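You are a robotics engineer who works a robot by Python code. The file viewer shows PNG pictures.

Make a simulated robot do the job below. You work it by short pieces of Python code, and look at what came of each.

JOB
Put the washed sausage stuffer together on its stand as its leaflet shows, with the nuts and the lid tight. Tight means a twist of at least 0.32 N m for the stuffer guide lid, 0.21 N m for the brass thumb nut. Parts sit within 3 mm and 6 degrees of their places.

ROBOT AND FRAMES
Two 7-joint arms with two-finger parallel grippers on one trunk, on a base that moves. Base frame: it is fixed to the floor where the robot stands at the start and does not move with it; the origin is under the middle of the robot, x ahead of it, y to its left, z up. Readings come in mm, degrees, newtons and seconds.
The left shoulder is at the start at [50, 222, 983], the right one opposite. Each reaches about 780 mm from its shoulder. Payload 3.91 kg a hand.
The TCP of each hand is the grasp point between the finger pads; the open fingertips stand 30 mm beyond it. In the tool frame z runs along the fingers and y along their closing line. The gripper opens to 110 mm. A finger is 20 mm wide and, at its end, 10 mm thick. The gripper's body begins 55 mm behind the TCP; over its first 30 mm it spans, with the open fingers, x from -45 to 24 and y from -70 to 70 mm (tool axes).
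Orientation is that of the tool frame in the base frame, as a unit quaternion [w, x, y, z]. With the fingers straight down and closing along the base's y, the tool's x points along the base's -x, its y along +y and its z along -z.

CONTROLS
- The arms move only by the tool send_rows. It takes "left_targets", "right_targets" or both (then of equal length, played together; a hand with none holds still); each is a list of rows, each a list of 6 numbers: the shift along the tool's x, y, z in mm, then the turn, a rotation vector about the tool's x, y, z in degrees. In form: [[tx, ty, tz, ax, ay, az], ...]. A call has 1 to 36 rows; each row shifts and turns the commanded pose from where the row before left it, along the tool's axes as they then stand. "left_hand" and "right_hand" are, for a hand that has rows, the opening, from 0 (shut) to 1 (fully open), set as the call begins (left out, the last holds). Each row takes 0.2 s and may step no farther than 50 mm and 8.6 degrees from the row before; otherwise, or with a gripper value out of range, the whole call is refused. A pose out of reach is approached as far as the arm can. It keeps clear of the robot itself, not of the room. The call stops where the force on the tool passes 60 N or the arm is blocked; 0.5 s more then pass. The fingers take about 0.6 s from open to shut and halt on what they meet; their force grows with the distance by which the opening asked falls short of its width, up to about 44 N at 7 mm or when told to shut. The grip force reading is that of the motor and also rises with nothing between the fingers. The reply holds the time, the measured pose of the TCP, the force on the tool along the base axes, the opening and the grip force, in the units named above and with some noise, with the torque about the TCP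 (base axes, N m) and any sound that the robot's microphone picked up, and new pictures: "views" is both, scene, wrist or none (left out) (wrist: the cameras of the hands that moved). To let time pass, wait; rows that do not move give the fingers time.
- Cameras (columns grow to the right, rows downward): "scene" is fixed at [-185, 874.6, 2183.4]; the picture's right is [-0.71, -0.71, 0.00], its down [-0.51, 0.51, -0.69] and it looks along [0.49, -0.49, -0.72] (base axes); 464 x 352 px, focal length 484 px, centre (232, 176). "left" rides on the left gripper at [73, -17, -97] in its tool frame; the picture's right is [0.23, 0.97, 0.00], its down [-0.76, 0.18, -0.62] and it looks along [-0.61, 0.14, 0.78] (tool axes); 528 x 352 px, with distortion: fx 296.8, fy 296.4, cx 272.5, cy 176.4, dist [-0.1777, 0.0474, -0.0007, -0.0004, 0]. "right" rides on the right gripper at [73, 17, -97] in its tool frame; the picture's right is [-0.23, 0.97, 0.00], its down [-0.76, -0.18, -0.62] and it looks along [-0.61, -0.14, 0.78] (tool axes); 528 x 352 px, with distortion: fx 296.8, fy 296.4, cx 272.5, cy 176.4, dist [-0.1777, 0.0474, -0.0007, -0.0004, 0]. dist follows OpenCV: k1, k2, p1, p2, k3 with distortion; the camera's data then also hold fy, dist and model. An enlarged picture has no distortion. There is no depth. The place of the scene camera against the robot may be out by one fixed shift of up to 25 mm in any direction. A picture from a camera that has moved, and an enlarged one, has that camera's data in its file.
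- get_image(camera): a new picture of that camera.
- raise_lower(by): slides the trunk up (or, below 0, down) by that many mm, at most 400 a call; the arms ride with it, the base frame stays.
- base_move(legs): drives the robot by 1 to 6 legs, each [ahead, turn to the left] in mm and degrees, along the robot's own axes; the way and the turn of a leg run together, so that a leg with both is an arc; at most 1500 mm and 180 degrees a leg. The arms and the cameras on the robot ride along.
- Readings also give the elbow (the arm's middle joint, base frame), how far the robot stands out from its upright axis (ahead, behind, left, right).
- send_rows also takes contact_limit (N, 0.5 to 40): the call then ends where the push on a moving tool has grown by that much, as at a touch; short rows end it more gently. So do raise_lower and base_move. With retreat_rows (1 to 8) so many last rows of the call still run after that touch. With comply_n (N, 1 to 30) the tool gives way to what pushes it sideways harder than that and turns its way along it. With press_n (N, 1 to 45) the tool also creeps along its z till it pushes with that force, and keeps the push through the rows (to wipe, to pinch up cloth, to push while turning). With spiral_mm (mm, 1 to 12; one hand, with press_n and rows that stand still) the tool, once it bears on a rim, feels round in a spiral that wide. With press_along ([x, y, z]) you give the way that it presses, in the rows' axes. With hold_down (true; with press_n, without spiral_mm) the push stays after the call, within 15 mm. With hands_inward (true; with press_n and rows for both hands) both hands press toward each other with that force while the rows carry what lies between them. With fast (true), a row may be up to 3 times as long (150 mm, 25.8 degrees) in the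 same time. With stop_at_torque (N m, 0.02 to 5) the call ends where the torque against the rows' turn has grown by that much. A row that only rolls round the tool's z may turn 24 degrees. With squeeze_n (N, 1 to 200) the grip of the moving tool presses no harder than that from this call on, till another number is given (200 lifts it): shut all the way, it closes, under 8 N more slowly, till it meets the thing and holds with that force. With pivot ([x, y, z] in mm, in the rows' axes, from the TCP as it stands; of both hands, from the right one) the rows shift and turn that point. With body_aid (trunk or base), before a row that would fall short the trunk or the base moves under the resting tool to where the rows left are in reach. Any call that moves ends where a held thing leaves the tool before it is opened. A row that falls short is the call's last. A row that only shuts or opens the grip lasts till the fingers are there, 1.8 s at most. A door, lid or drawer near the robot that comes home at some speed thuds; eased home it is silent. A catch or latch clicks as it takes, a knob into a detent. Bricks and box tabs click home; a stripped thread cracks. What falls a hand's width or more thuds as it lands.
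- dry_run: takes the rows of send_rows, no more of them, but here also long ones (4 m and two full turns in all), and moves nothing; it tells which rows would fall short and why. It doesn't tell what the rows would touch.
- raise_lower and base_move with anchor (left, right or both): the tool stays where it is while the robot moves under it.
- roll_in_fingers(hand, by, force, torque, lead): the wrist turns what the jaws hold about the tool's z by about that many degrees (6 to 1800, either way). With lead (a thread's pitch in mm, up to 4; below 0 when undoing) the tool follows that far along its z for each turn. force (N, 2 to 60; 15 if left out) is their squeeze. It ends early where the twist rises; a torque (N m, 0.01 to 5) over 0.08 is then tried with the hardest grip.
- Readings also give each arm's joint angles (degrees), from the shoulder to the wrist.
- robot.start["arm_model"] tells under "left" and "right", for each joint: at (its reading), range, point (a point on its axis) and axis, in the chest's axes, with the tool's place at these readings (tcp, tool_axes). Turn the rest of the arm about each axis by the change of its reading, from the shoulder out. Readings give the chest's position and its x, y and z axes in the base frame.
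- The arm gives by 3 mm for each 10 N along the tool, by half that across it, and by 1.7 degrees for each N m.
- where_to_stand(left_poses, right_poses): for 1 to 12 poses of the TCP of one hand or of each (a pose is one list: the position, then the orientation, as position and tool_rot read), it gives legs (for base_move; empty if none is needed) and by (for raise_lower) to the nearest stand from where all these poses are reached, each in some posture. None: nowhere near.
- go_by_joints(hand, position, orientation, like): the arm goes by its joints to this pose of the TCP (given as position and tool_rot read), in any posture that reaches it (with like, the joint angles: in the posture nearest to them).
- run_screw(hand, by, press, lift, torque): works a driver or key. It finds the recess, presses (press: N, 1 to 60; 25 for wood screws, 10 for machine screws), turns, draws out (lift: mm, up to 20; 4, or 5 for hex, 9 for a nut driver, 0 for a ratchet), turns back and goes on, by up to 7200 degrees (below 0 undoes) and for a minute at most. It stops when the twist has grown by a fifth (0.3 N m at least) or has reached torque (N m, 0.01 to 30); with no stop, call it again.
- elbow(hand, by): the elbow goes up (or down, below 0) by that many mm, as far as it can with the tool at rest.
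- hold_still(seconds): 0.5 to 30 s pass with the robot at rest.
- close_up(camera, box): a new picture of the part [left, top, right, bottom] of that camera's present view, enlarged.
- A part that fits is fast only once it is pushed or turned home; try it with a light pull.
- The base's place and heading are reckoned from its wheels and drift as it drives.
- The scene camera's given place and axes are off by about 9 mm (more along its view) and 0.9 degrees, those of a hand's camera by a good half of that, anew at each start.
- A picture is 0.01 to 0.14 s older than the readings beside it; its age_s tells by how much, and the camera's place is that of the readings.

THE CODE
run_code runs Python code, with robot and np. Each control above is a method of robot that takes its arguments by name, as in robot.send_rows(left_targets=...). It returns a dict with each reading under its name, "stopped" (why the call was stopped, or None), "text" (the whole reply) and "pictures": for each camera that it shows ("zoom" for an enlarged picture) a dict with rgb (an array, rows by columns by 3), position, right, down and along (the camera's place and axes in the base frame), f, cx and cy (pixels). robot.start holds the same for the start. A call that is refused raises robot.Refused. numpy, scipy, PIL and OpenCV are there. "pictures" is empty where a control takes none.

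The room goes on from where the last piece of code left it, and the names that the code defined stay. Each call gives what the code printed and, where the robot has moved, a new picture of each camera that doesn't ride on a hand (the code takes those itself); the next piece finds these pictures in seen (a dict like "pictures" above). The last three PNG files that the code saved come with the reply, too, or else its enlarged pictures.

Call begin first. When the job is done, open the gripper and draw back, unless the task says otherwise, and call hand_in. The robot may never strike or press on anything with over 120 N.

Request:
begin()

```text
The code runs in /workdir/runs/start0.
time_s: 0.0
left_position: [254.6, 115.1, 1167.2]
left_tool_rot: [0.001, 0.0, 1.0, 0.0]
left_ft_force: [-0.3, -0.7, 0.6]
left_moment: [0.03, -0.01, -0.01]
left_grip_width: 110.1
left_gripper_force: 0.1
left_joint angles: [152.5, 30.4, -91.6, 90.8, 148.4, -115.2, 73.8]
left_elbow: [175.7, 357.2, 1218.9]
right_position: [315.3, -133.0, 1165.6]
right_tool_rot: [-0.001, 0.001, 1.0, 0.001]
right_ft_force: [-0.2, 0.0, -0.4]
right_moment: [0.04, 0.01, -0.02]
right_grip_width: 110.0
right_gripper_force: 0.1
right_joint angles: [151.4, 28.9, -100.4, 82.7, -37.1, 115.2, -118.6]
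right_elbow: [182.5, -349.5, 1217.7]
trunk travel left (down, up): [-225.0, 257.0]
robot x, y, heading: [1.7, -0.4, -0.3]
stands out: [361.0, 293.0, 417.0, 416.0]
chest position: [-1.0, -0.1, 983.5]
chest axes: [[1.0, 0.0, 0.0], [0.0, 1.0, 0.0], [0.0, 0.0, 1.0]]
at 0 s; pictures: scene
```

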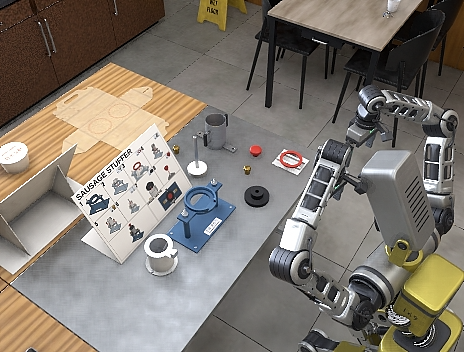

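```python
from PIL import Image
print(robot.start.keys())
print(robot.start['arm_model'])
r=robot.close_up(camera='scene',box=[65,115,195,270])
Image.fromarray(r['pictures']['zoom']['rgb']).save('a.png')
print(r['pictures']['zoom']['rgb'].shape, r['text'])
r=robot.close_up(camera='scene',box=[170,100,320,215])
Image.fromarray(r['pictures']['zoom']['rgb']).save('b.png')
r=robot.close_up(camera='scene',box=[135,170,285,285])
Image.fromarray(r['pictures']['zoom']['rgb']).save('c.png')
```

```text
dict_keys(['stopped', 'text', 'time_s', 'left_position', 'left_tool_rot', 'left_ft_force', 'left_moment', 'left_grip_width', 'left_gripper_force', 'left_joint angles', 'left_elbow', 'right_position', 'right_tool_rot', 'right_ft_force', 'right_moment', 'right_grip_width', 'right_gripper_force', 'right_joint angles', 'right_elbow', 'trunk travel left (down, up)', 'robot x, y, heading', 'stands out', 'chest position', 'chest axes', 'pictures', 'arm_model'])
{'left': {'at': [152.54, 30.44, -91.64, 90.79, 148.44, -115.17, 73.77], 'range': [[-66.0, 170.0], [-23.0, 147.0], [-147.0, 147.0], [2.0, 144.0], [-164.0, 164.0], [-115.0, 115.0], [-172.0, 172.0]], 'point': [[50.0, 157.8, 0.0], [50.0, 222.2, 0.0], [85.5, 267.5, 68.3], [173.5, 355.8, 236.4], [204.9, 285.6, 291.0], [254.5, 115.5, 374.4], [254.5, 115.5, 319.4]], 'axis': [[0.0, -1.0, 0.0], [-0.8873, 0.0, 0.4611], [-0.3975, -0.5067, -0.765], [0.8803, 0.0247, -0.4738], [-0.2534, 0.8687, -0.4256], [-0.96, -0.28, 0.0002], [0.0001, 0.0004, 1.0]], 'slides': [False, False, False, False, False, False, False], 'tcp': [254.5, 115.4, 184.4], 'tool_axes': [[-1.0, -0.0004, 0.0001], [-0.0004, 1.0, -0.0004], [-0.0001, -0.0004, -1.0]]}, 'right': {'at': [151.42, 28.9, -100.36, 82.74, -37.1, 115.16, -118.64], 'range': [[-66.0, 170.0], [-23.0, 147.0], [-147.0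, 147.0], [2.0, 144.0], [-164.0, 164.0], [-115.0, 115.0], [-172.0, 172.0]], 'point': [[50.0, -157.8, 0.0], [50.0, -222.2, 0.0], [87.4, -265.4, 68.6], [182.3, -348.8, 235.4], [229.8, -287.5, 289.1], [315.0, -132.2, 372.5], [315.0, -132.1, 317.5]], 'axis': [[0.0, -1.0, 0.0], [0.8782, 0.0, -0.4783], [0.4188, -0.4833, 0.7688], [-0.8223, 0.1575, 0.5469], [0.4352, 0.7932, 0.426], [-0.877, 0.4804, 0.0015], [-0.0009, 0.0015, -1.0]], 'slides': [False, False, False, False, False, False, False], 'tcp': [314.8, -131.9, 182.5], 'tool_axes': [[-1.0, 0.0013, 0.0009], [0.0013, 1.0, 0.0015], [-0.0009, 0.0015, -1.0]]}}
(352, 464, 3) 2.27 times; it has an f, cx and cy of its own
at 0 s; pictures: a.png, b.png, c.png
```

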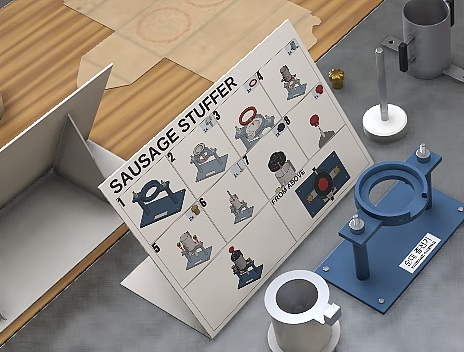

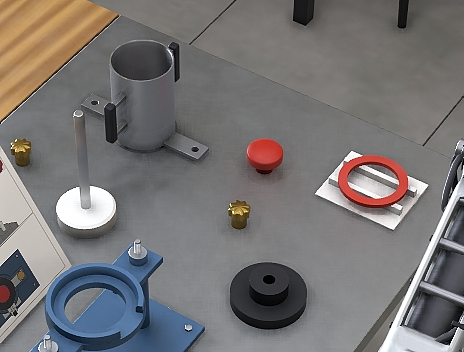

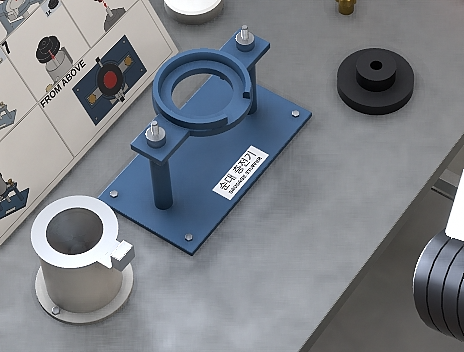

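```python
def zoom(cam,box,name=None,scale=2):
    r=robot.close_up(camera=cam,box=box)
    p=r['pictures']['zoom']
    if name:
        im=Image.fromarray(p['rgb']); im.resize((im.width*scale,im.height*scale),Image.LANCZOS).save(name)
    return p
zoom('scene',[75,155,155,215],'a.png')
zoom('scene',[115,130,195,190],'b.png')
zoom('scene',[95,185,190,257],'c.png')
for k,v in robot.start['pictures']['scene'].items():
    if k!='rgb': print(k,v)
```

```text
position [-185.   874.6 2183.4]
right [-0.7069 -0.7073  0.    ]
down [-0.5119  0.5116 -0.69  ]
along [ 0.4881 -0.4878 -0.7238]
f 483.6
cx 232.0
cy 176.0
age_s 0.092
at 0 s; pictures: a.png, b.png, c.png
```

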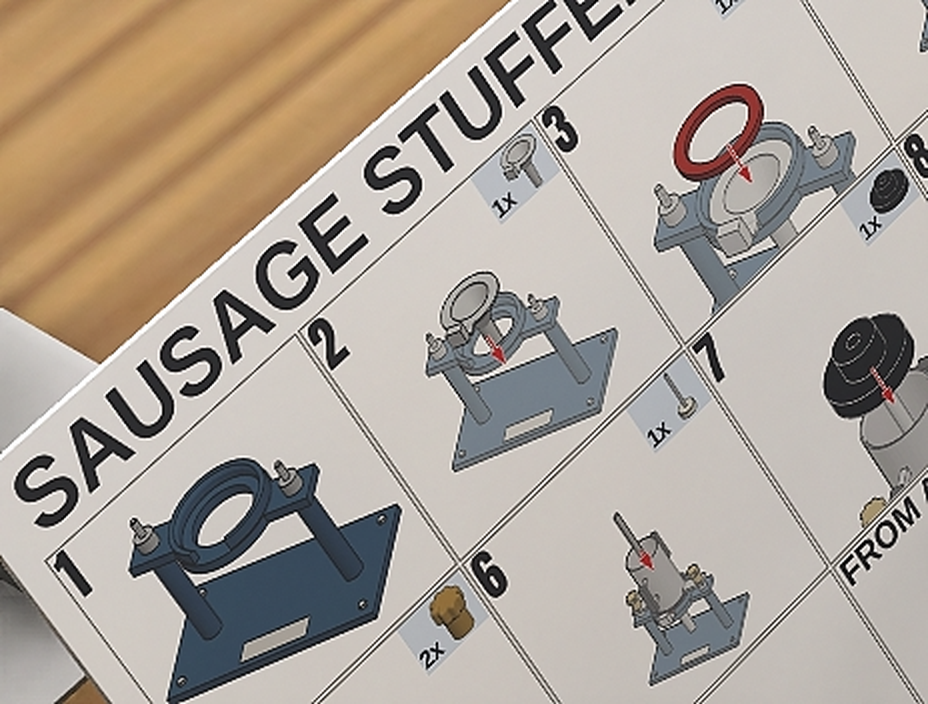

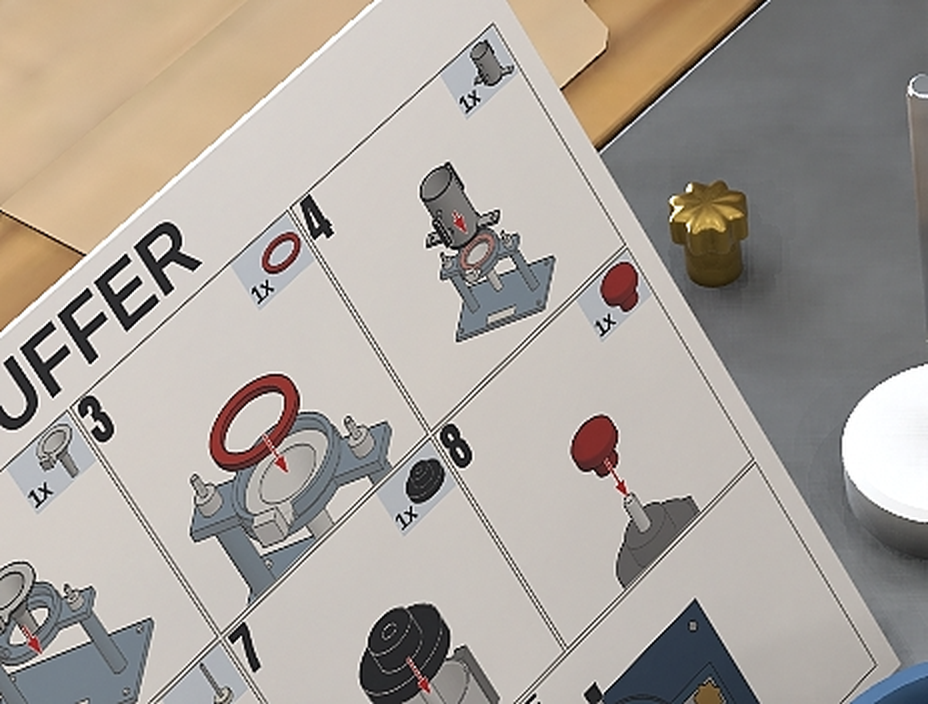

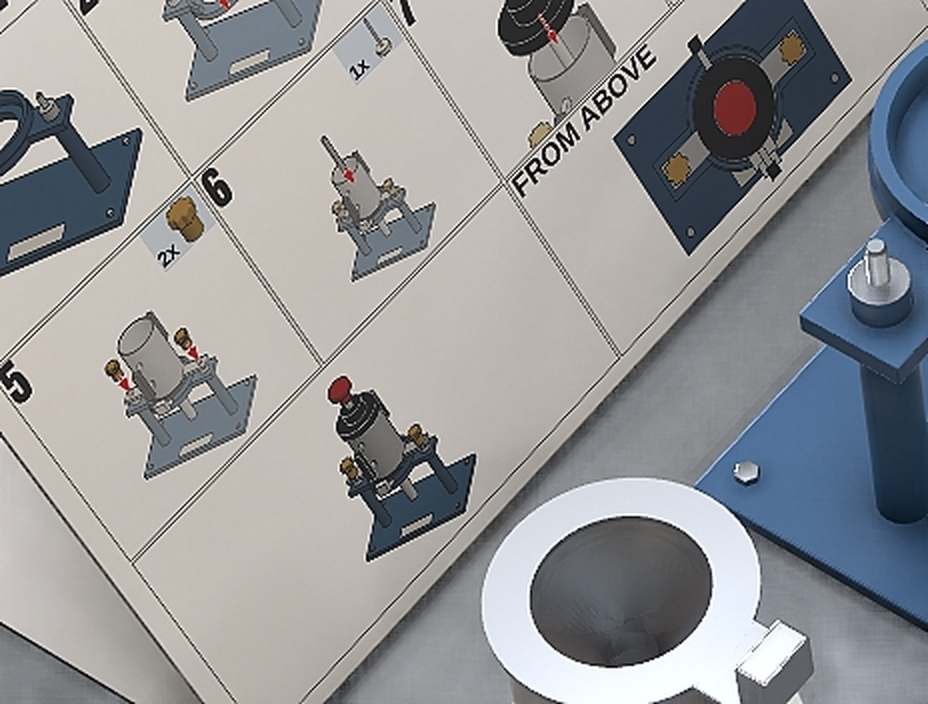

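```python
for c,n in (('left','a.png'),('right','b.png')):
    r=robot.get_image(camera=c)
    p=r['pictures'][c]
    Image.fromarray(p['rgb']).save(n)
    print({k:v for k,v in p.items() if k!='rgb'})
print(r['text'])
```

```text
{'position': array([ 181.9,   98.3, 1264.9]), 'right': array([-0.2263,  0.974 ,  0.001 ]), 'down': array([0.7617, 0.1764, 0.6235]), 'along': array([ 0.6071,  0.142 , -0.7819]), 'f': 296.8, 'cx': 272.5, 'cy': 176.4, 'fy': 296.4, 'dist': array([-0.1777,  0.0474, -0.0007, -0.0004,  0.    ]), 'model': 'radial', 'age_s': 0.033}
{'position': array([ 241.2, -114.9, 1262.9]), 'right': array([ 2.278e-01,  9.737e-01, -5.000e-04]), 'down': array([ 0.7619, -0.1779,  0.6228]), 'along': array([ 0.6063, -0.1422, -0.7824]), 'f': 296.8, 'cx': 272.5, 'cy': 176.4, 'fy': 296.4, 'dist': array([-0.1777,  0.0474, -0.0007, -0.0004,  0.    ]), 'model': 'radial', 'age_s': 0.034}
taken
at 0 s; pictures: a.png, b.png
```

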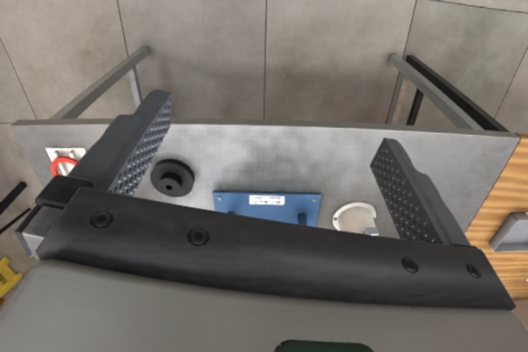

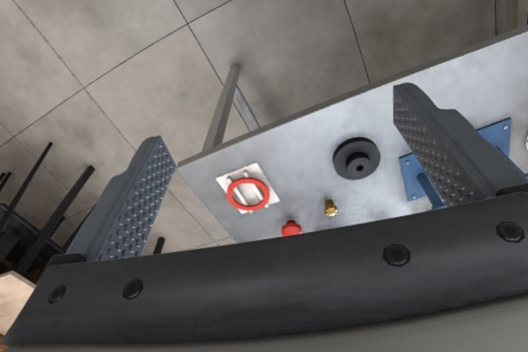

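```python
import cv2, time
from scipy.spatial.transform import Rotation as Rot
np.set_printoptions(precision=2,suppress=True,linewidth=150)
def ray(p,u,v):
    if 'dist' in p and p['dist'] is not None and np.any(p['dist']):
        K=np.array([[p['f'],0,p['cx']],[0,p.get('fy',p['f']),p['cy']],[0,0,1]])
        x,y=cv2.undistortPointsIter(np.array([[[u,v]]],float),K,np.array(p['dist'],float),None,None,(cv2.TERM_CRITERIA_COUNT|cv2.TERM_CRITERIA_EPS,50,1e-9))[0,0]
    else:
        x=(u-p['cx'])/p['f']; y=(v-p['cy'])/p.get('fy',p['f'])
    d=np.array(p['along'])+x*np.array(p['right'])+y*np.array(p['down'])
    return np.array(p['position'],float), d/np.linalg.norm(d)
def proj(p,X):
    X=np.atleast_2d(X)-np.array(p['position'])
    c=np.stack([X@p['right'],X@p['down'],X@p['along']],1)
    x=c[:,0]/c[:,2]; y=c[:,1]/c[:,2]
    if 'dist' in p and p['dist'] is not None and np.any(p['dist']):
        k1,k2,p1,p2,k3=p['dist']; r2=x*x+y*y; s=1+k1*r2+k2*r2**2+k3*r2**3
        x,y=x*s+2*p1*x*y+p2*(r2+2*x*x), y*s+p1*(r2+2*y*y)+2*p2*x*y
    return np.stack([p['f']*x+p['cx'],p.get('fy',p['f'])*y+p['cy']],1)
def onz(p,u,v,z):
    o,d=ray(p,u,v); return o+d*(z-o[2])/d[2]
def tri(obs):
    A=np.zeros((3,3));b=np.zeros(3);rs=[]
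    for p,u,v in obs:
        o,d=ray(p,u,v); M=np.eye(3)-np.outer(d,d); A+=M;b+=M@o; rs.append((o,M))
    X=np.linalg.solve(A,b)
    return X,[round(float(np.linalg.norm(M@(X-o))),1) for o,M in rs]
S=robot.start['pictures']['scene']
L0=robot.get_image(camera='left')['pictures']['left']
R0=robot.get_image(camera='right')['pictures']['right']
print('lid',tri([(S,256.8,191),(L0,169.5,186.5),(R0,362,168)]))
print('lid',tri([(L0,169.5,186.5),(R0,362,168)]))
print('ring',tri([(S,290.6,159),(R0,248,194)]))
print('nut',tri([(S,247,168),(R0,331,210)]))
for n,(u,v) in dict(nozzle=(159,245),stand=(201,199),s1=(185,210),s2=(215,181),barrel=(216,145),plunger=(197,169),nut1=(247,171),nut2=(176,151),knob=(255.5,153),ring=(290.6,159),lid=(256.5,196),edge1=(185,350),edge2=(315,160)).items():
    print(n,onz(S,u,v,800),onz(S,u,v,900))
```

```text
lid (array([588.89, -25.54, 842.06]), [13.6, 14.6, 4.9])
lid (array([617.8 , -21.92, 801.34]), [0.5, 0.5])
ring (array([ 611.49, -252.05,  840.89]), [9.7, 9.7])
nut (array([702.91, -99.16, 832.69]), [10.8, 10.8])
nozzle [692.86 356.34 800.  ] [629.4 393.8 900. ]
stand [745.78 110.09 800.  ] [678.5  165.36 900.  ]
s1 [747.9  188.39 800.  ] [680.47 237.99 900.  ]
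s2 [775.82   8.44 800.  ] [706.36  71.05 900.  ]
barrel [ 923.04 -137.54  800.  ] [842.94 -64.37 900.  ]
plunger [874.47  14.08 800.  ] [797.89  76.28 900.  ]
nut1 [ 725.08 -119.57  800.  ] [659.3  -47.71 900.  ]
nut2 [1014.03    5.43  800.  ] [927.36  68.26 900.  ]
knob [ 772.18 -219.54  800.  ] [ 702.99 -140.45  900.  ]
ring [ 646.44 -295.12  800.  ] [ 586.34 -210.56  900.  ]
lid [607.74 -49.35 800.  ] [550.44  17.43 900.  ]
edge1 [345.3  540.18 800.  ] [306.96 564.35 900.  ]
edge2 [ 572.27 -361.08  800.  ] [ 517.53 -271.76  900.  ]
at 0 s; pictures: none, as the robot has not moved
```

```python
ST={}
def upd(r):
    for k,v in r.items():
        if k not in('pictures','text'): ST[k]=v
    ST['last']=r
    return r
upd(robot.start)
def q2R(q): return Rot.from_quat([q[1],q[2],q[3],q[0]]).as_matrix()
def R2q(R):
    x,y,z,w=Rot.from_matrix(R).as_quat(); return [float(w),float(x),float(y),float(z)]
def pose(h): return np.array(ST[h+'_position'],float), q2R(ST[h+'_tool_rot'])
RD=np.diag([-1.,1,-1])
def Rz(a): return Rot.from_euler('z',a,degrees=True).as_matrix()
def Ry(a): return Rot.from_euler('y',a,degrees=True).as_matrix()
def Rx(a): return Rot.from_euler('x',a,degrees=True).as_matrix()
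def down(yaw=0,pitch=0): 
    # yaw about world z; pitch>0 : fingers point ahead (away from camera side)
    return Rz(yaw)@Ry(-pitch)@RD
def mkrows(p0,R0,p1,R1,step=30,astep=7,n=None):
    rv=Rot.from_matrix(R0.T@R1).as_rotvec()
    if n is None: n=max(1,int(np.ceil(max(np.linalg.norm(p1-p0)/step,np.degrees(np.linalg.norm(rv))/astep))))
    rows=[];R=R0.copy();dR=Rot.from_rotvec(rv/n).as_matrix()
    for i in range(n):
        rows.append([float(x) for x in list(R.T@(p1-p0)/n)+list(np.degrees(rv/n))]); R=R@dR
    return rows
def show(h,r=None):
    p,R=pose(h)
    yaw=np.degrees(np.arctan2(-R[0,1],R[1,1]))
    print(h,'p',p,'z',np.round(R[:,2],3).tolist(),'yaw %.1f'%yaw,'F',ST[h+'_ft_force'],'M',ST[h+'_moment'],'w',ST[h+'_grip_width'],'gf',ST[h+'_gripper_force'],'stop',ST.get('stopped'))
def send(h,rows,grip=None,**kw):
    a={h+'_targets':rows}
    if grip is not None: a[h+'_hand']=float(grip)
    r=upd(robot.send_rows(**a,**kw)); 
    for k in r:
        if 'sound' in k and r[k]: print('SOUND',k,r[k])
    return r
def goto(h,p=None,R=None,step=30,astep=7,grip=None,quiet=False,**kw):
    p0,R0=pose(h)
    p=p0 if p is None else np.array(p,float); R=R0 if R is None else R
    rows=mkrows(p0,R0,p,R,step,astep)
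    while rows:
        r=send(h,rows[:36],grip,**kw); rows=rows[36:]
        if r['stopped']: break
    if not quiet or r['stopped']: show(h)
    return r
def dry(h,p,R):
    p0,R0=pose(h)
    rows=mkrows(p0,R0,np.array(p,float),R,100,20)
    r=robot.dry_run(**{h+'_targets':rows}); print(r['text'])
PICS={}
def snap(h,name=None,scale=2,key=None):
    p=robot.get_image(camera=h)['pictures'][h]
    if name:
        im=Image.fromarray(p['rgb']); im.resize((im.width*scale,im.height*scale),Image.LANCZOS).save(name)
    if key: PICS[key]=p
    return p
for z in (740,780,800):
    print(z,onz(L0,264,125,z),onz(L0,20,122,z),onz(L0,510,131,z),onz(R0,178,165,z),onz(R0,520,36,z))
print(tri([(L0,13,122),(R0,176,166)]))
print(tri([(L0,213,192),(R0,400,157)]),tri([(L0,322,193),(R0,510,119)]))
dry('left',[480,120,1150],down())
dry('right',[480,-130,1150],down())
```

```text
740 [465.3  147.35 740.  ] [ 565.71 -387.63  740.  ] [341.42 685.99 740.  ] [ 567.07 -407.24  740.  ] [429.37 307.35 740.  ]
780 [443.7  143.61 780.  ] [ 536.46 -350.6   780.  ] [329.26 641.2  780.  ] [ 542.14 -384.88  780.  ] [414.98 275.05 780.  ]
800 [432.9  141.74 800.  ] [ 521.83 -332.08  800.  ] [323.18 618.81 800.  ] [ 529.67 -373.69  800.  ] [407.78 258.9  800.  ]
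(array([ 581.35, -423.35,  721.64]), [1.1, 1.1])
(array([637.38,  67.79, 769.01]), [2.6, 2.6]) (array([592.25, 309.75, 763.98]), [0.2, 0.2])
every row is in reach
every row is in reach
at 0 s; pictures: scene
```

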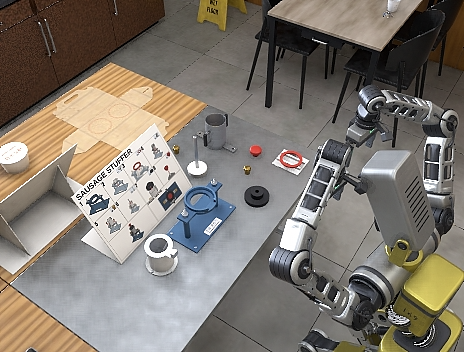

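```python
goto('left',[520,170,1150],down())
goto('right',[540,-170,1150],down())
snap('left','a.png',key='L1'); snap('right','b.png',key='R1')
zoom('scene',[264,180,464,352],'c.png')
print(ST['last']['text'])
```

```text
left p [ 500.5  166.8 1151.3] z [0.0, -0.004, -1.0] yaw -0.0 F [-0.1, 0.3, 1.3] M [0.01, 0.02, 0.01] w 110.1 gf 0.1 stop None
right p [ 502.  -161.7 1149.9] z [0.004, 0.0, -1.0] yaw -0.0 F [0.8, 0.6, -0.6] M [-0.02, 0.0, 0.04] w 110.0 gf 0.1 stop None
time_s: 4.4
left_position: [499.8, 165.9, 1151.1]
left_tool_rot: [0.001, -0.001, 1.0, -0.001]
left_ft_force: [-0.1, 0.1, -0.6]
left_moment: [0.02, -0.03, 0.03]
left_grip_width: 110.1
left_gripper_force: 0.0
left_joint angles: [139.8, 2.7, -143.8, 28.4, 153.1, -115.5, 15.5]
left_elbow: [254.9, 224.6, 1200.0]
right_position: [502.0, -161.7, 1149.9]
right_tool_rot: [0.002, 0.0, 1.0, 0.0]
right_ft_force: [0.8, 0.6, -0.6]
right_moment: [-0.02, 0.0, 0.04]
right_grip_width: 110.0
right_gripper_force: 0.1
right_joint angles: [139.6, 1.8, -145.1, 27.9, -25.7, 115.3, -164.6]
right_elbow: [255.0, -217.7, 1198.6]
right hand out of reach, approached as far as the arm can: row 7 (row 7: joint 3, 6 at its end (1 is at the shoulder); short by 11.0 mm and 0.0 degrees)
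right joints allow a turn about the tool's z of: [330.0, -10.0]
trunk travel left (down, up): [-225.0, 257.0]
robot x, y, heading: [1.7, -0.4, -0.3]
stands out: [546.0, 293.0, 293.0, 293.0]
chest position: [-1.1, -0.2, 983.8]
chest axes: [[1.0, 0.0, 0.0001], [0.0, 1.0, 0.0001], [-0.0001, -0.0001, 1.0]]
at 4 s; pictures: scene, a.png, b.png, c.png
```

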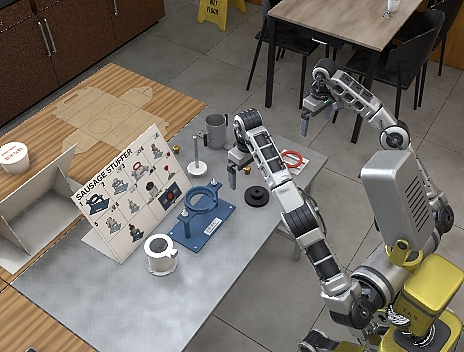

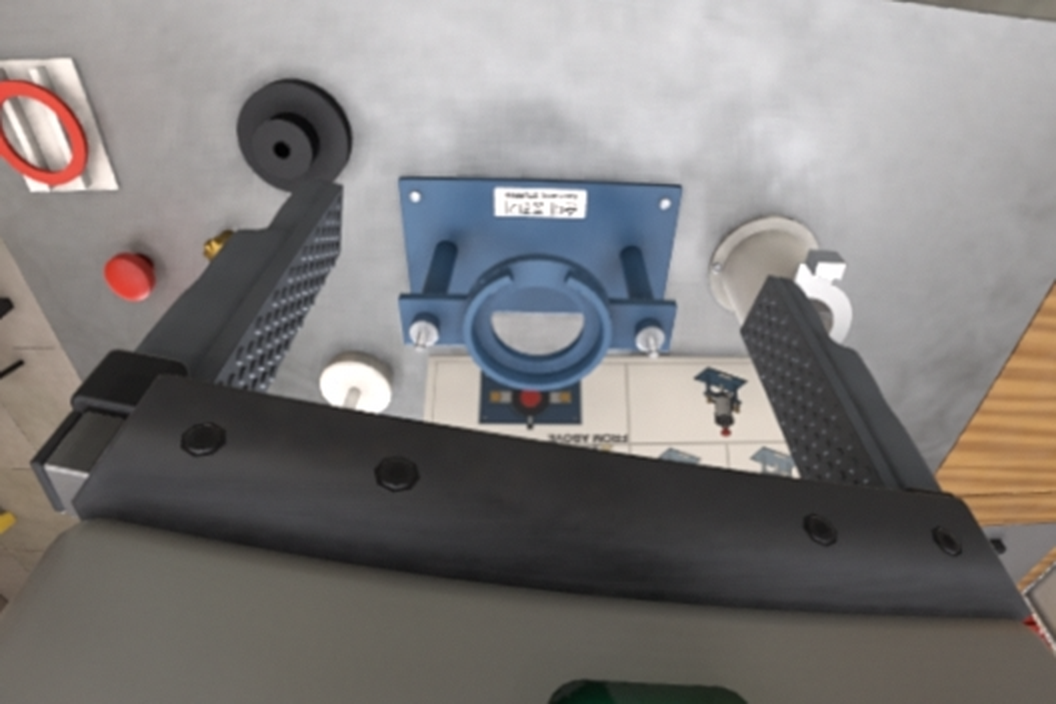

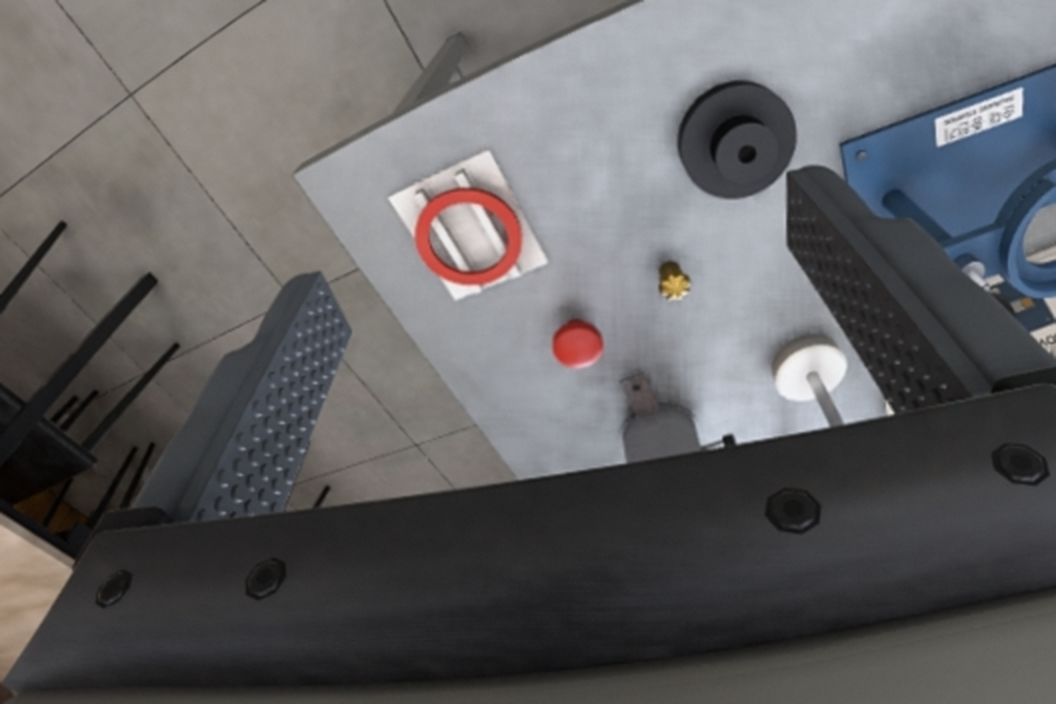

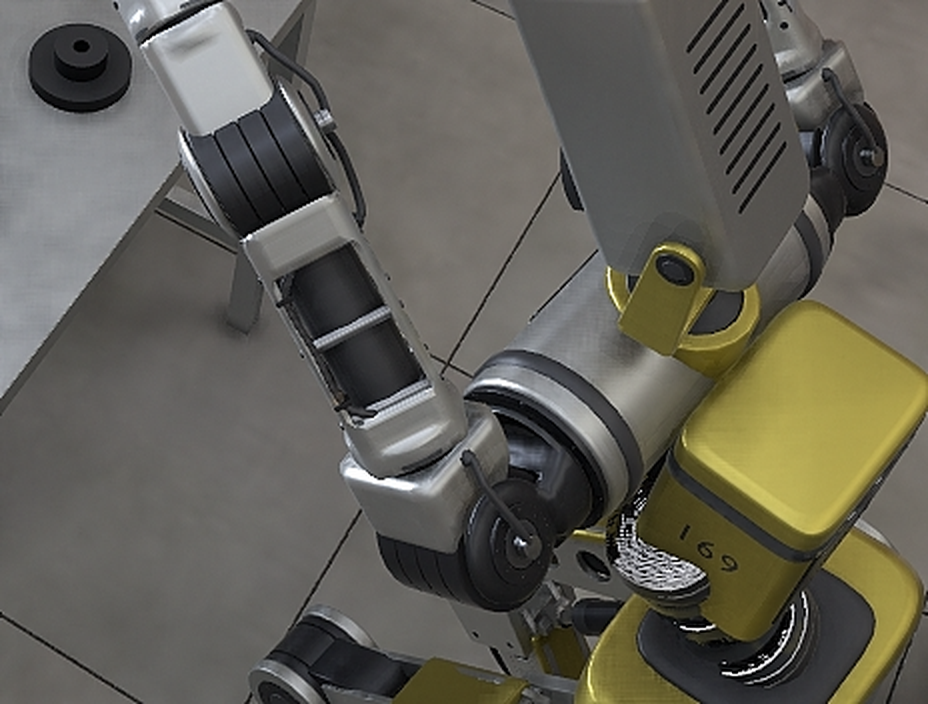

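```python
L1,R1=PICS['L1'],PICS['R1']
def T2(*obs): return tri([(p,u/2,v/2) for p,u,v in obs])
print('lid hole',T2((L1,282,150),(R1,747,154)))
print('knob',T2((L1,128,277),(R1,577,345)))
print('plate corner',T2((L1,400,178),(R1,840,145)))
print('bolt',T2((L1,415,197),(R1,862,155)))
print('piston',T2((L1,355,388),(R1,811,374)))
print('tray',T2((L1,74,58),(R1,489,151)),T2((L1,118,189),(R1,548,263)))
for u,v in ((400,178),(681,186),(888,0),(1056,20)): print(onz(L1,u/2,v/2,762))
for u,v in ((295,175),(640,2),(517,478)): print(onz(R1,u/2,v/2,757))
r=upd(robot.raise_lower(by=200,anchor='both')); print(r['text'])
```

```text
lid hole (array([622.51, -23.85, 796.95]), [2.2, 2.2])
knob (array([ 791.5 , -195.68,  782.02]), [1.0, 1.0])
plate corner (array([643.13,  68.  , 763.47]), [1.9, 1.9])
bolt (array([652.26,  84.27, 773.57]), [2.8, 2.8])
piston (array([884.2 ,  42.88, 783.91]), [0.7, 0.7])
tray (array([ 591.47, -230.99,  750.16]), [1.7, 1.7]) (array([ 708.43, -206.  ,  756.27]), [1.5, 1.5])
[645.83  67.66 762.  ]
[596.93 307.04 762.  ]
[405.12 412.23 762.  ]
[373.83 558.41 762.  ]
[ 564.07 -403.49  757.  ]
[498.01 -86.67 757.  ]
[1006.97 -316.03  757.  ]
time_s: 7.9
left_position: [499.4, 166.0, 1149.8]
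left_tool_rot: [0.0, -0.001, 1.0, -0.001]
left_ft_force: [-0.4, 0.1, 0.3]
left_moment: [-0.02, 0.02, 0.03]
left_grip_width: 110.1
left_gripper_force: 0.0
left_joint angles: [140.8, 15.6, -146.9, 78.1, 147.6, -75.1, 28.4]
left_elbow: [245.5, 294.2, 1396.3]
right_position: [500.6, -161.5, 1149.5]
right_tool_rot: [0.002, 0.001, 1.0, -0.001]
right_ft_force: [-0.4, -0.3, 0.7]
right_moment: [0.01, 0.0, -0.02]
right_grip_width: 110.0
right_gripper_force: 0.2
right_joint angles: [140.5, 14.9, -146.6, 77.8, -32.5, 75.0, -151.1]
right_elbow: [247.6, -288.6, 1394.6]
trunk travel left (down, up): [-425.0, 57.0]
robot x, y, heading: [1.7, -0.4, -0.3]
stands out: [547.0, 293.0, 362.0, 358.0]
chest position: [0.8, -0.3, 1181.9]
chest axes: [[1.0, 0.0, 0.0], [0.0, 1.0, 0.0], [0.0, 0.0, 1.0]]
at 8 s; pictures: scene
```

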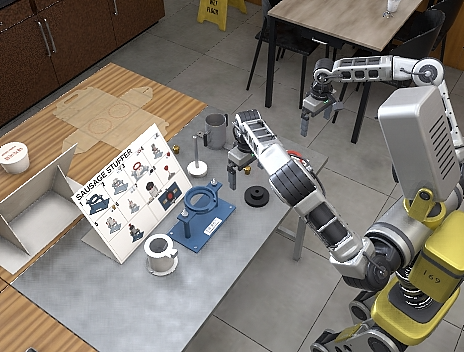

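```python
TH=11.6
def P(p,R): return [float(x) for x in p]+R2q(R)
def wts(**k):
    r=robot.where_to_stand(**k); print(r['text'])
wts(right_poses=[P([1040,-10,790],down(TH))])
wts(right_poses=[P([960,-130,880],down(TH)),P([700,200,1100],down(TH))])
wts(right_poses=[P([1040,-10,790],down(TH)),P([960,-130,880],down(TH)),P([700,200,1100],down(TH))],left_poses=[P([700,400,860],down(TH)),P([700,200,1100],down(TH))])
zoom('scene',[290,260,410,351],'c.png')
```

```text
legs: [[0.0, -14.0], [309.2, 0.0], [0.0, 104.0]]
by: -200.0
legs: [[0.0, 14.0], [309.2, 0.0], [0.0, 16.0]]
by: -100.0
legs: None
by: None
at 8 s; pictures: scene, c.png
```

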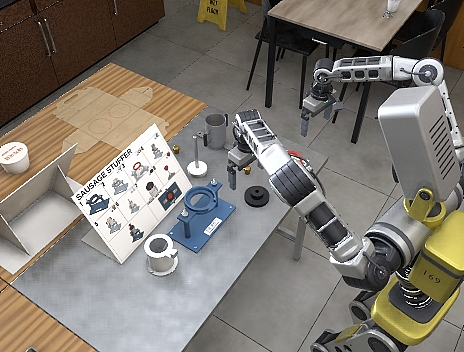

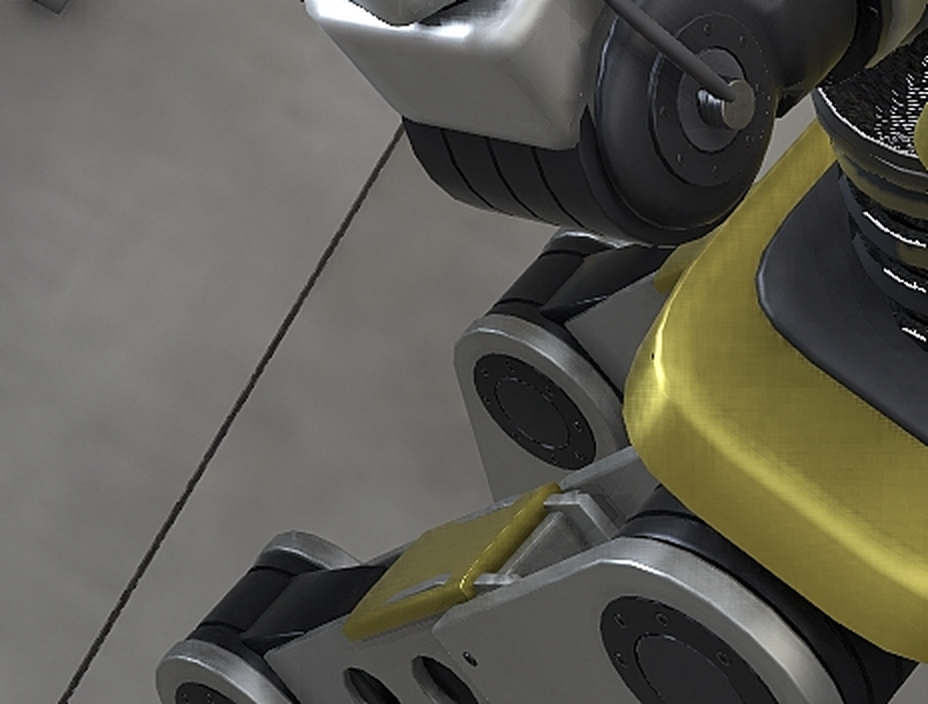

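```python
p0,R0_=pose('left')
def spin(h,ang,step=20,**kw):
    # turn about tool z by ang (positive = clockwise seen from above when fingers down)
    n=int(np.ceil(abs(ang)/step))
    return send(h,[[0,0,0,0,0,ang/n]]*n,**kw)
goto('left',[450,200,1130],down())
r=spin('left',120); print(r['text'])
snap('left','a.png',key='La')
goto('left',[400,300,1130],down(-120))
snap('left','b.png',key='Lb')
```

```text
left p [ 450.7  199.9 1130.9] z [0.004, -0.002, -1.0] yaw -0.0 F [-0.6, -0.6, 0.5] M [-0.01, -0.02, 0.02] w 110.1 gf 0.1 stop None
time_s: 10.4
left_position: [451.3, 200.1, 1130.4]
left_tool_rot: [0.0, 0.867, 0.499, -0.001]
left_ft_force: [-0.1, 0.4, 0.9]
left_moment: [0.01, -0.03, 0.0]
left_grip_width: 110.1
left_gripper_force: 0.0
left_joint angles: [123.0, 41.9, -109.5, 95.2, 114.2, -91.4, -70.8]
left_elbow: [252.6, 407.4, 1303.7]
right_position: [502.2, -161.5, 1150.3]
right_tool_rot: [0.002, 0.001, 1.0, -0.001]
right_ft_force: [0.6, -0.1, 0.0]
right_moment: [0.01, -0.02, 0.01]
right_grip_width: 110.0
right_gripper_force: 0.1
right_joint angles: [140.5, 14.9, -146.6, 77.9, -32.5, 75.0, -151.1]
right_elbow: [248.0, -286.9, 1398.2]
left joints allow a turn about the tool's z of: [100.0, -250.0]
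trunk travel left (down, up): [-425.0, 57.0]
robot x, y, heading: [1.7, -0.4, -0.3]
stands out: [547.0, 293.0, 477.0, 358.0]
chest position: [1.3, -0.1, 1183.9]
chest axes: [[1.0, 0.0, -0.0001], [0.0, 1.0, 0.0], [0.0001, 0.0, 1.0]]
left p [ 397.9  300.2 1130.6] z [0.004, -0.002, -1.0] yaw -120.0 F [0.2, 0.0, 0.0] M [0.02, -0.02, -0.01] w 110.1 gf 0.0 stop None
at 12 s; pictures: scene, a.png, b.png
```

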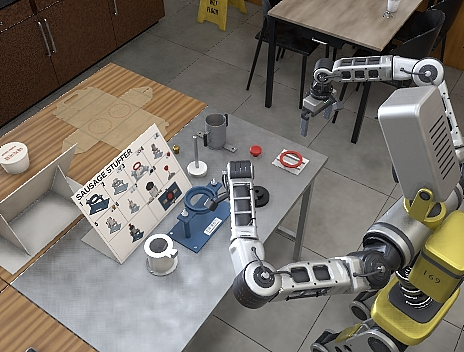

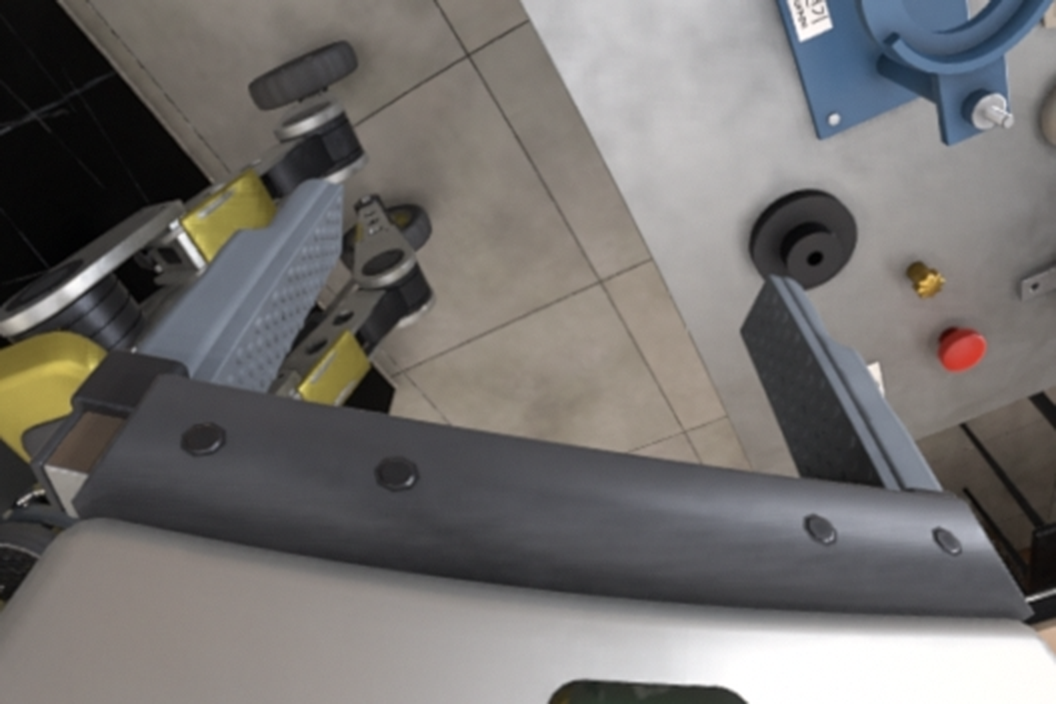

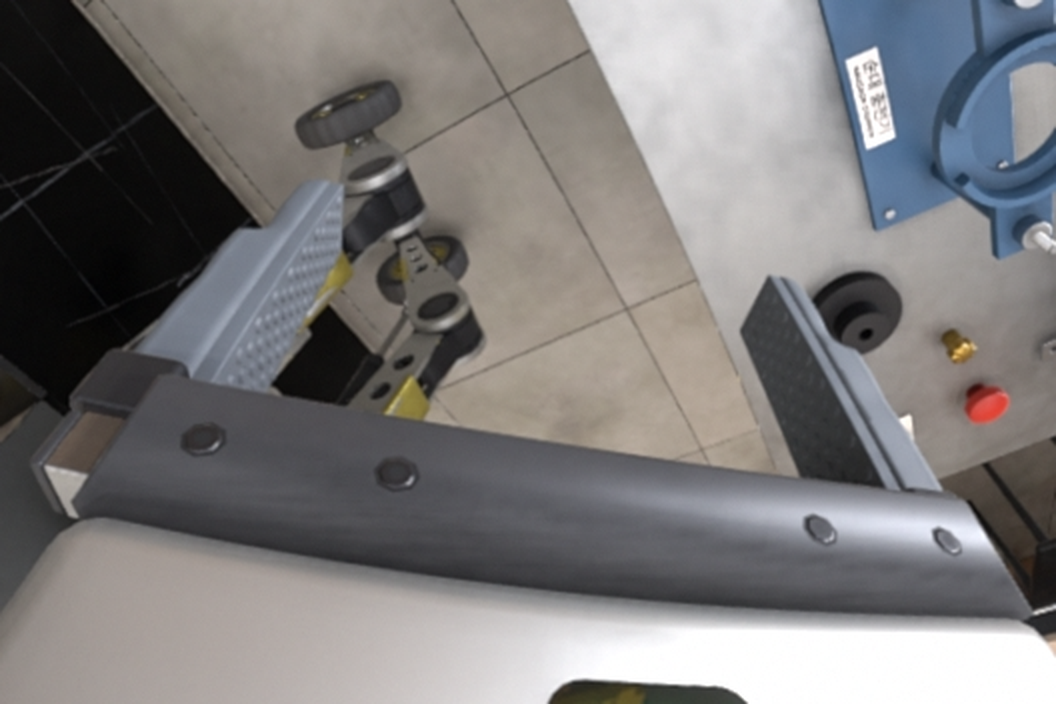

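```python
La,Lb=PICS['La'],PICS['Lb']
print('knee R',T2((La,386,262),(Lb,438,305)))
print('knee L',T2((La,310,118),(Lb,376,170)))
print('thigh R yellow',T2((La,348,331),(Lb,413,377)))
print('lid hole',T2((La,816,258),(Lb,866,334),(L1,282,150),(R1,747,154)))
print('bolt',T2((La,834,120),(Lb,889,215),(L1,415,197),(R1,862,155)))
print('corner',T2((La,820,139),(Lb,877,230),(L1,400,178),(R1,840,145)))
print('knob',T2((La,963,350),(Lb,988,404),(L1,128,277),(R1,577,345)))
for z in (800,850,900): print('pelvis',onz(La,104/2,350/2,z))
goto('left',[400,200,1150],down(-120))
spin('left',-120); show('left')
goto('right',[400,-200,1150],down())
```

```text
knee R (array([107.81, -86.88, 444.03]), [0.9, 0.9])
knee L (array([119.3 , 154.91, 467.87]), [1.7, 1.7])
thigh R yellow (array([100.58, -79.24, 626.73]), [0.2, 0.2])
lid hole (array([621.74, -24.16, 800.24]), [1.1, 0.7, 2.1, 2.9])
bolt (array([651.34,  83.52, 775.77]), [1.1, 0.5, 2.9, 2.9])
corner (array([642.14,  66.94, 767.99]), [0.9, 1.4, 2.0, 2.9])
knob (array([ 790.37, -195.38,  782.88]), [1.0, 0.2, 1.4, 0.6])
pelvis [-55.78  80.04 800.  ]
pelvis [  6.02 102.44 850.  ]
pelvis [ 67.81 124.84 900.  ]
left p [ 401.2  199.4 1150.2] z [0.002, 0.004, -1.0] yaw -119.8 F [-0.5, 0.4, -0.2] M [0.0, 0.01, -0.02] w 110.1 gf 0.1 stop None
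left p [ 401.2  199.8 1149.9] z [-0.002, 0.004, -1.0] yaw 0.1 F [-0.5, -0.5, -0.2] M [0.0, 0.01, -0.02] w 110.1 gf 0.0 stop None
right p [ 398.7 -198.8 1149.2] z [0.006, 0.004, -1.0] yaw 0.0 F [-0.4, 0.2, -1.1] M [0.0, -0.01, 0.01] w 110.0 gf 0.0 stop None
at 16 s; pictures: scene
```

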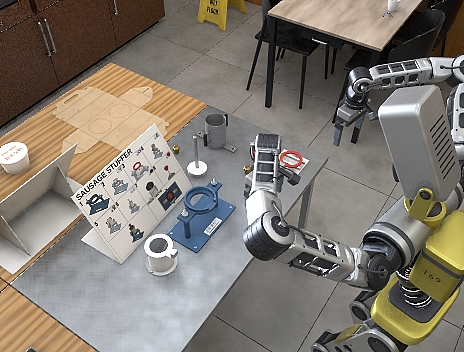

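```python
r=upd(robot.base_move(legs=[[0,11.9],[170,0]])); print(r['stopped'],r['robot x, y, heading'],r['time_s'])
r=upd(robot.base_move(legs=[[140,0]],contact_limit=10)); print(r['text'])
snap('left','a.png',key='L2'); snap('right','b.png',key='R2')
```

```text
None [165.3, 34.4, 11.8] 18.3
time_s: 21.6
left_position: [662.0, 343.0, 1149.8]
left_tool_rot: [-0.001, -0.107, 0.994, 0.003]
left_ft_force: [0.2, 0.0, -0.7]
left_moment: [0.03, 0.02, 0.01]
left_grip_width: 110.1
left_gripper_force: 0.2
left_joint angles: [139.5, 42.7, -123.4, 105.6, 124.0, -85.7, 51.3]
left_elbow: [425.7, 511.5, 1353.1]
right_position: [743.7, -48.8, 1149.6]
right_tool_rot: [0.0, -0.107, 0.994, 0.002]
right_ft_force: [0.7, 0.3, -0.8]
right_moment: [-0.01, 0.02, 0.02]
right_grip_width: 110.0
right_gripper_force: 0.1
right_joint angles: [145.1, 40.2, -130.9, 106.4, -51.8, 81.1, -132.2]
right_elbow: [588.0, -289.6, 1371.6]
trunk travel left (down, up): [-426.0, 56.0]
robot x, y, heading: [308.8, 63.6, 12.1]
stands out: [450.0, 293.0, 484.0, 476.0]
chest position: [311.5, 64.6, 1185.0]
chest axes: [[0.9781, 0.2081, -0.0002], [-0.2081, 0.9781, 0.0], [0.0002, 0.0, 1.0]]
at 22 s; pictures: scene, a.png, b.png
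```

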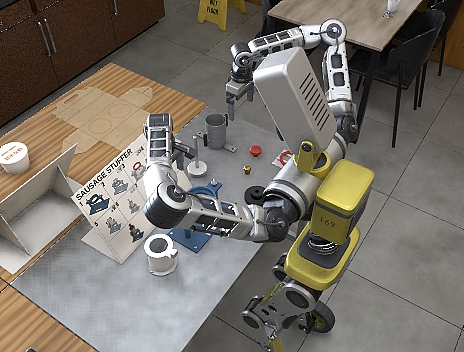

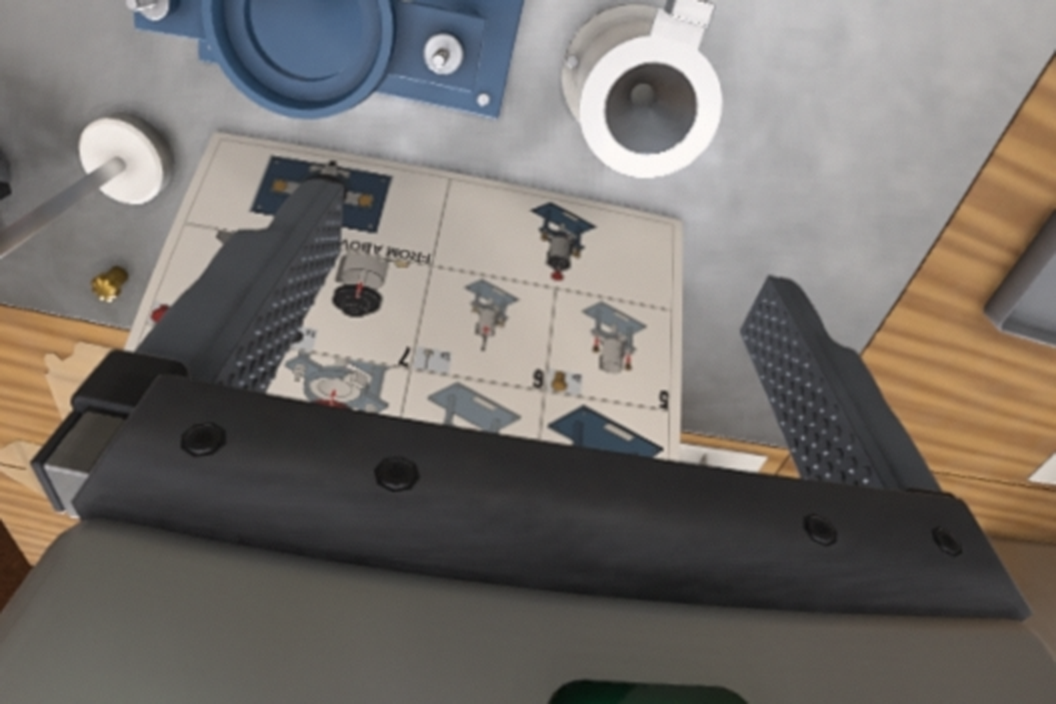

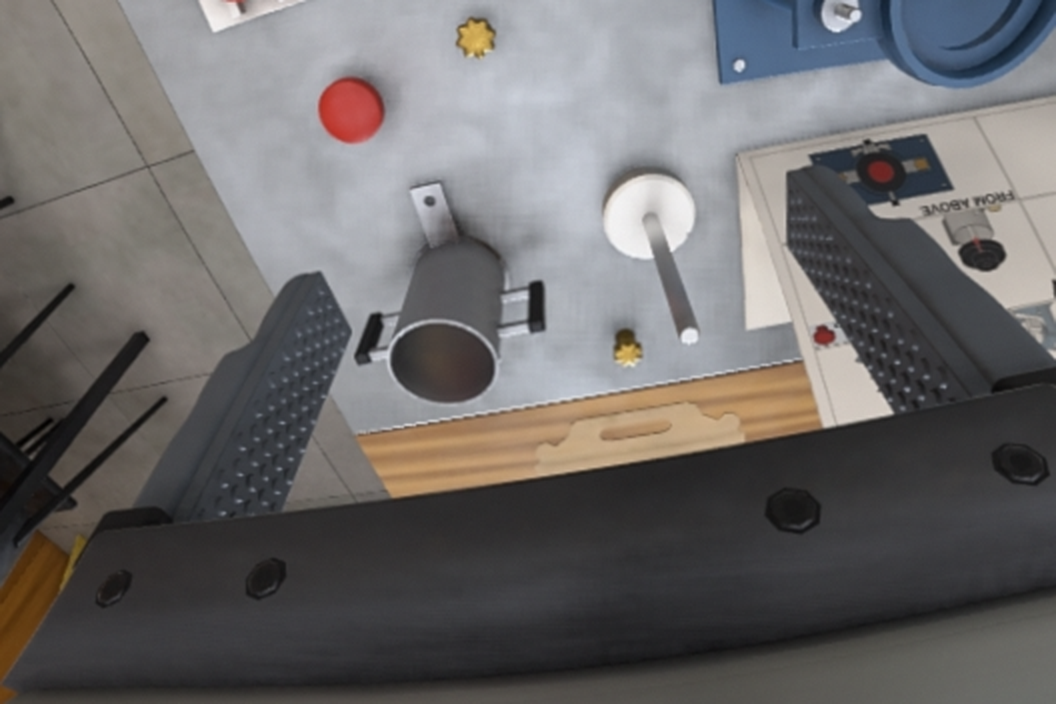

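```python
TH=11.8
RT=Rz(TH)
def W(u,v,z): return RT@np.array([u,v,z],float)
def U(p): return RT.T@np.array(p,float)
def dn(yaw=0,pitch=0): return down(TH+yaw,pitch)
def show(h,r=None):
    p,R=pose(h); R=RT.T@R
    yaw=np.degrees(np.arctan2(-R[0,1],R[1,1]))
    print(h,'uvz',U(p),'ax',np.round(R[:,2],3).tolist(),'yaw %.1f'%yaw,'F',np.round(U(ST[h+'_ft_force']),1).tolist(),'M',np.round(U(ST[h+'_moment']),2).tolist(),'w',ST[h+'_grip_width'],'gf',ST[h+'_gripper_force'],'stop',ST.get('stopped'))
    t=ST['last']['text']
    for l in t.split('\n'):
        if ('reach' in l or 'sound' in l or 'heard' in l) : print('  !',l)
def go(h,u=None,v=None,z=None,yaw=None,pitch=0,R=None,**kw):
    p=U(pose(h)[0])
    p=W(p[0] if u is None else u,p[1] if v is None else v,p[2] if z is None else z)
    if yaw is not None: R=dn(yaw,pitch)
    return goto(h,p,R,**kw)
L2,R2=PICS['L2'],PICS['R2']
print('piston',U(T2((L2,120,160),(R2,650,216))[0]))
print('nut2',U(T2((L2,106,288),(R2,628,353))[0]))
print('stud R',U(T2((L2,133,5),(R2,856,16))[0]))
print('leaflet corner',U(T2((L2,217,133),(R2,736,154))[0]))
go('left',740,130,1130,0,25)
snap('left','a.png',key='L3')
```

```text
piston [ 881.95 -140.57  778.26]
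nut2 [1025.66 -180.19  780.99]
stud R [717.52 -26.58 914.44]
leaflet corner [849.63 -57.44 757.41]
left uvz [ 740.08  129.29 1129.5 ] ax [0.422, -0.001, -0.907] yaw -0.0 F [-0.6, 0.5, -0.1] M [-0.02, 0.0, -0.02] w 110.1 gf 0.1 stop None
at 23 s; pictures: scene, a.png
```

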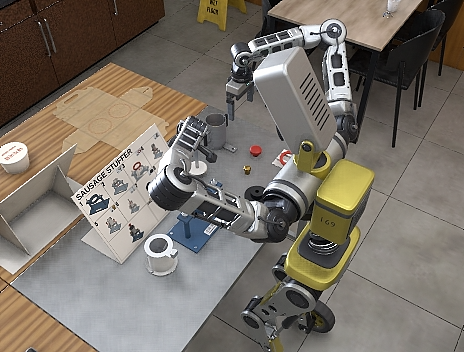

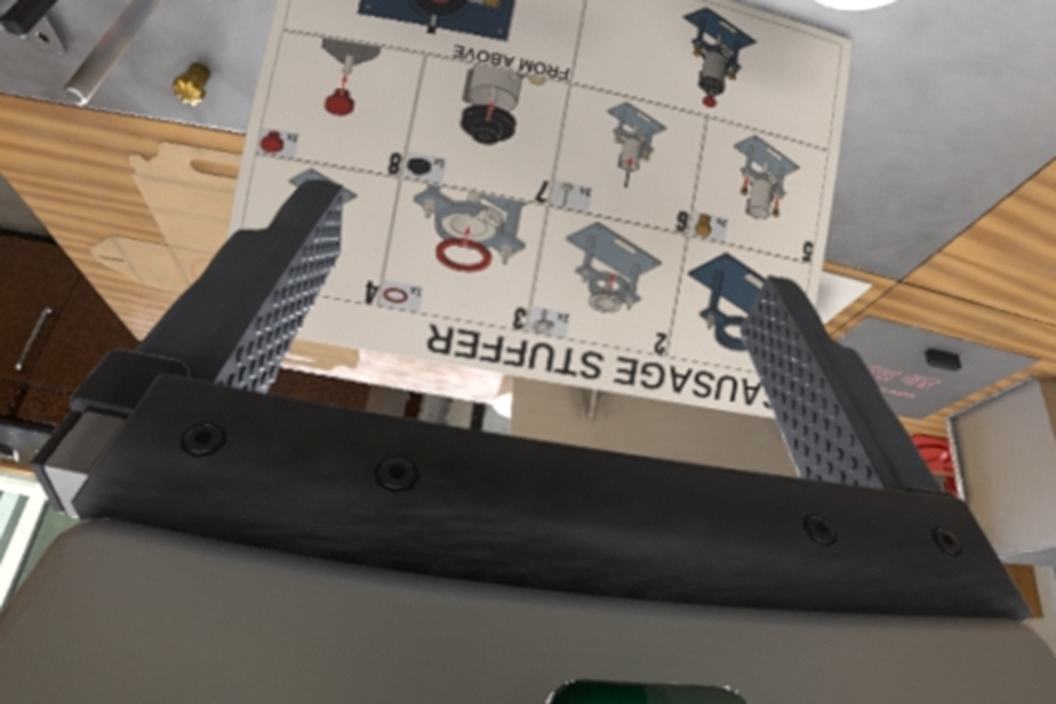

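```python
def zr(cam,box,rot=True):
    p=robot.close_up(camera=cam,box=[float(b) for b in box])['pictures']['zoom']
    im=Image.fromarray(p['rgb'])
    return (im.rotate(180) if rot else im),p
def grid(ims,cols,name):
    w,h=ims[0].size; rows=(len(ims)+cols-1)//cols
    G=Image.new('RGB',(w*cols,h*rows))
    for i,im in enumerate(ims): G.paste(im,((i%cols)*w,(i//cols)*h))
    G.save(name)
def bx(u,v,w=88): return [u-w/2,v-w/3,u+w/2,v+w/3]
ims=[zr('left',bx(u/2,v/2,w))[0] for u,v,w in ((610,270,88),(465,235,88),(765,180,88),(635,145,88),(490,110,88),(340,80,88))]
grid(ims,2,'a.png')
go('left',720,60,1150,0,5)
snap('left','c.png')
```

```text
left uvz [ 719.51   60.65 1151.8 ] ax [0.089, 0.007, -0.996] yaw 0.3 F [-0.1, -0.3, 0.9] M [-0.01, 0.0, -0.01] w 110.1 gf 0.1 stop None
at 24 s; pictures: scene, a.png, c.png
```

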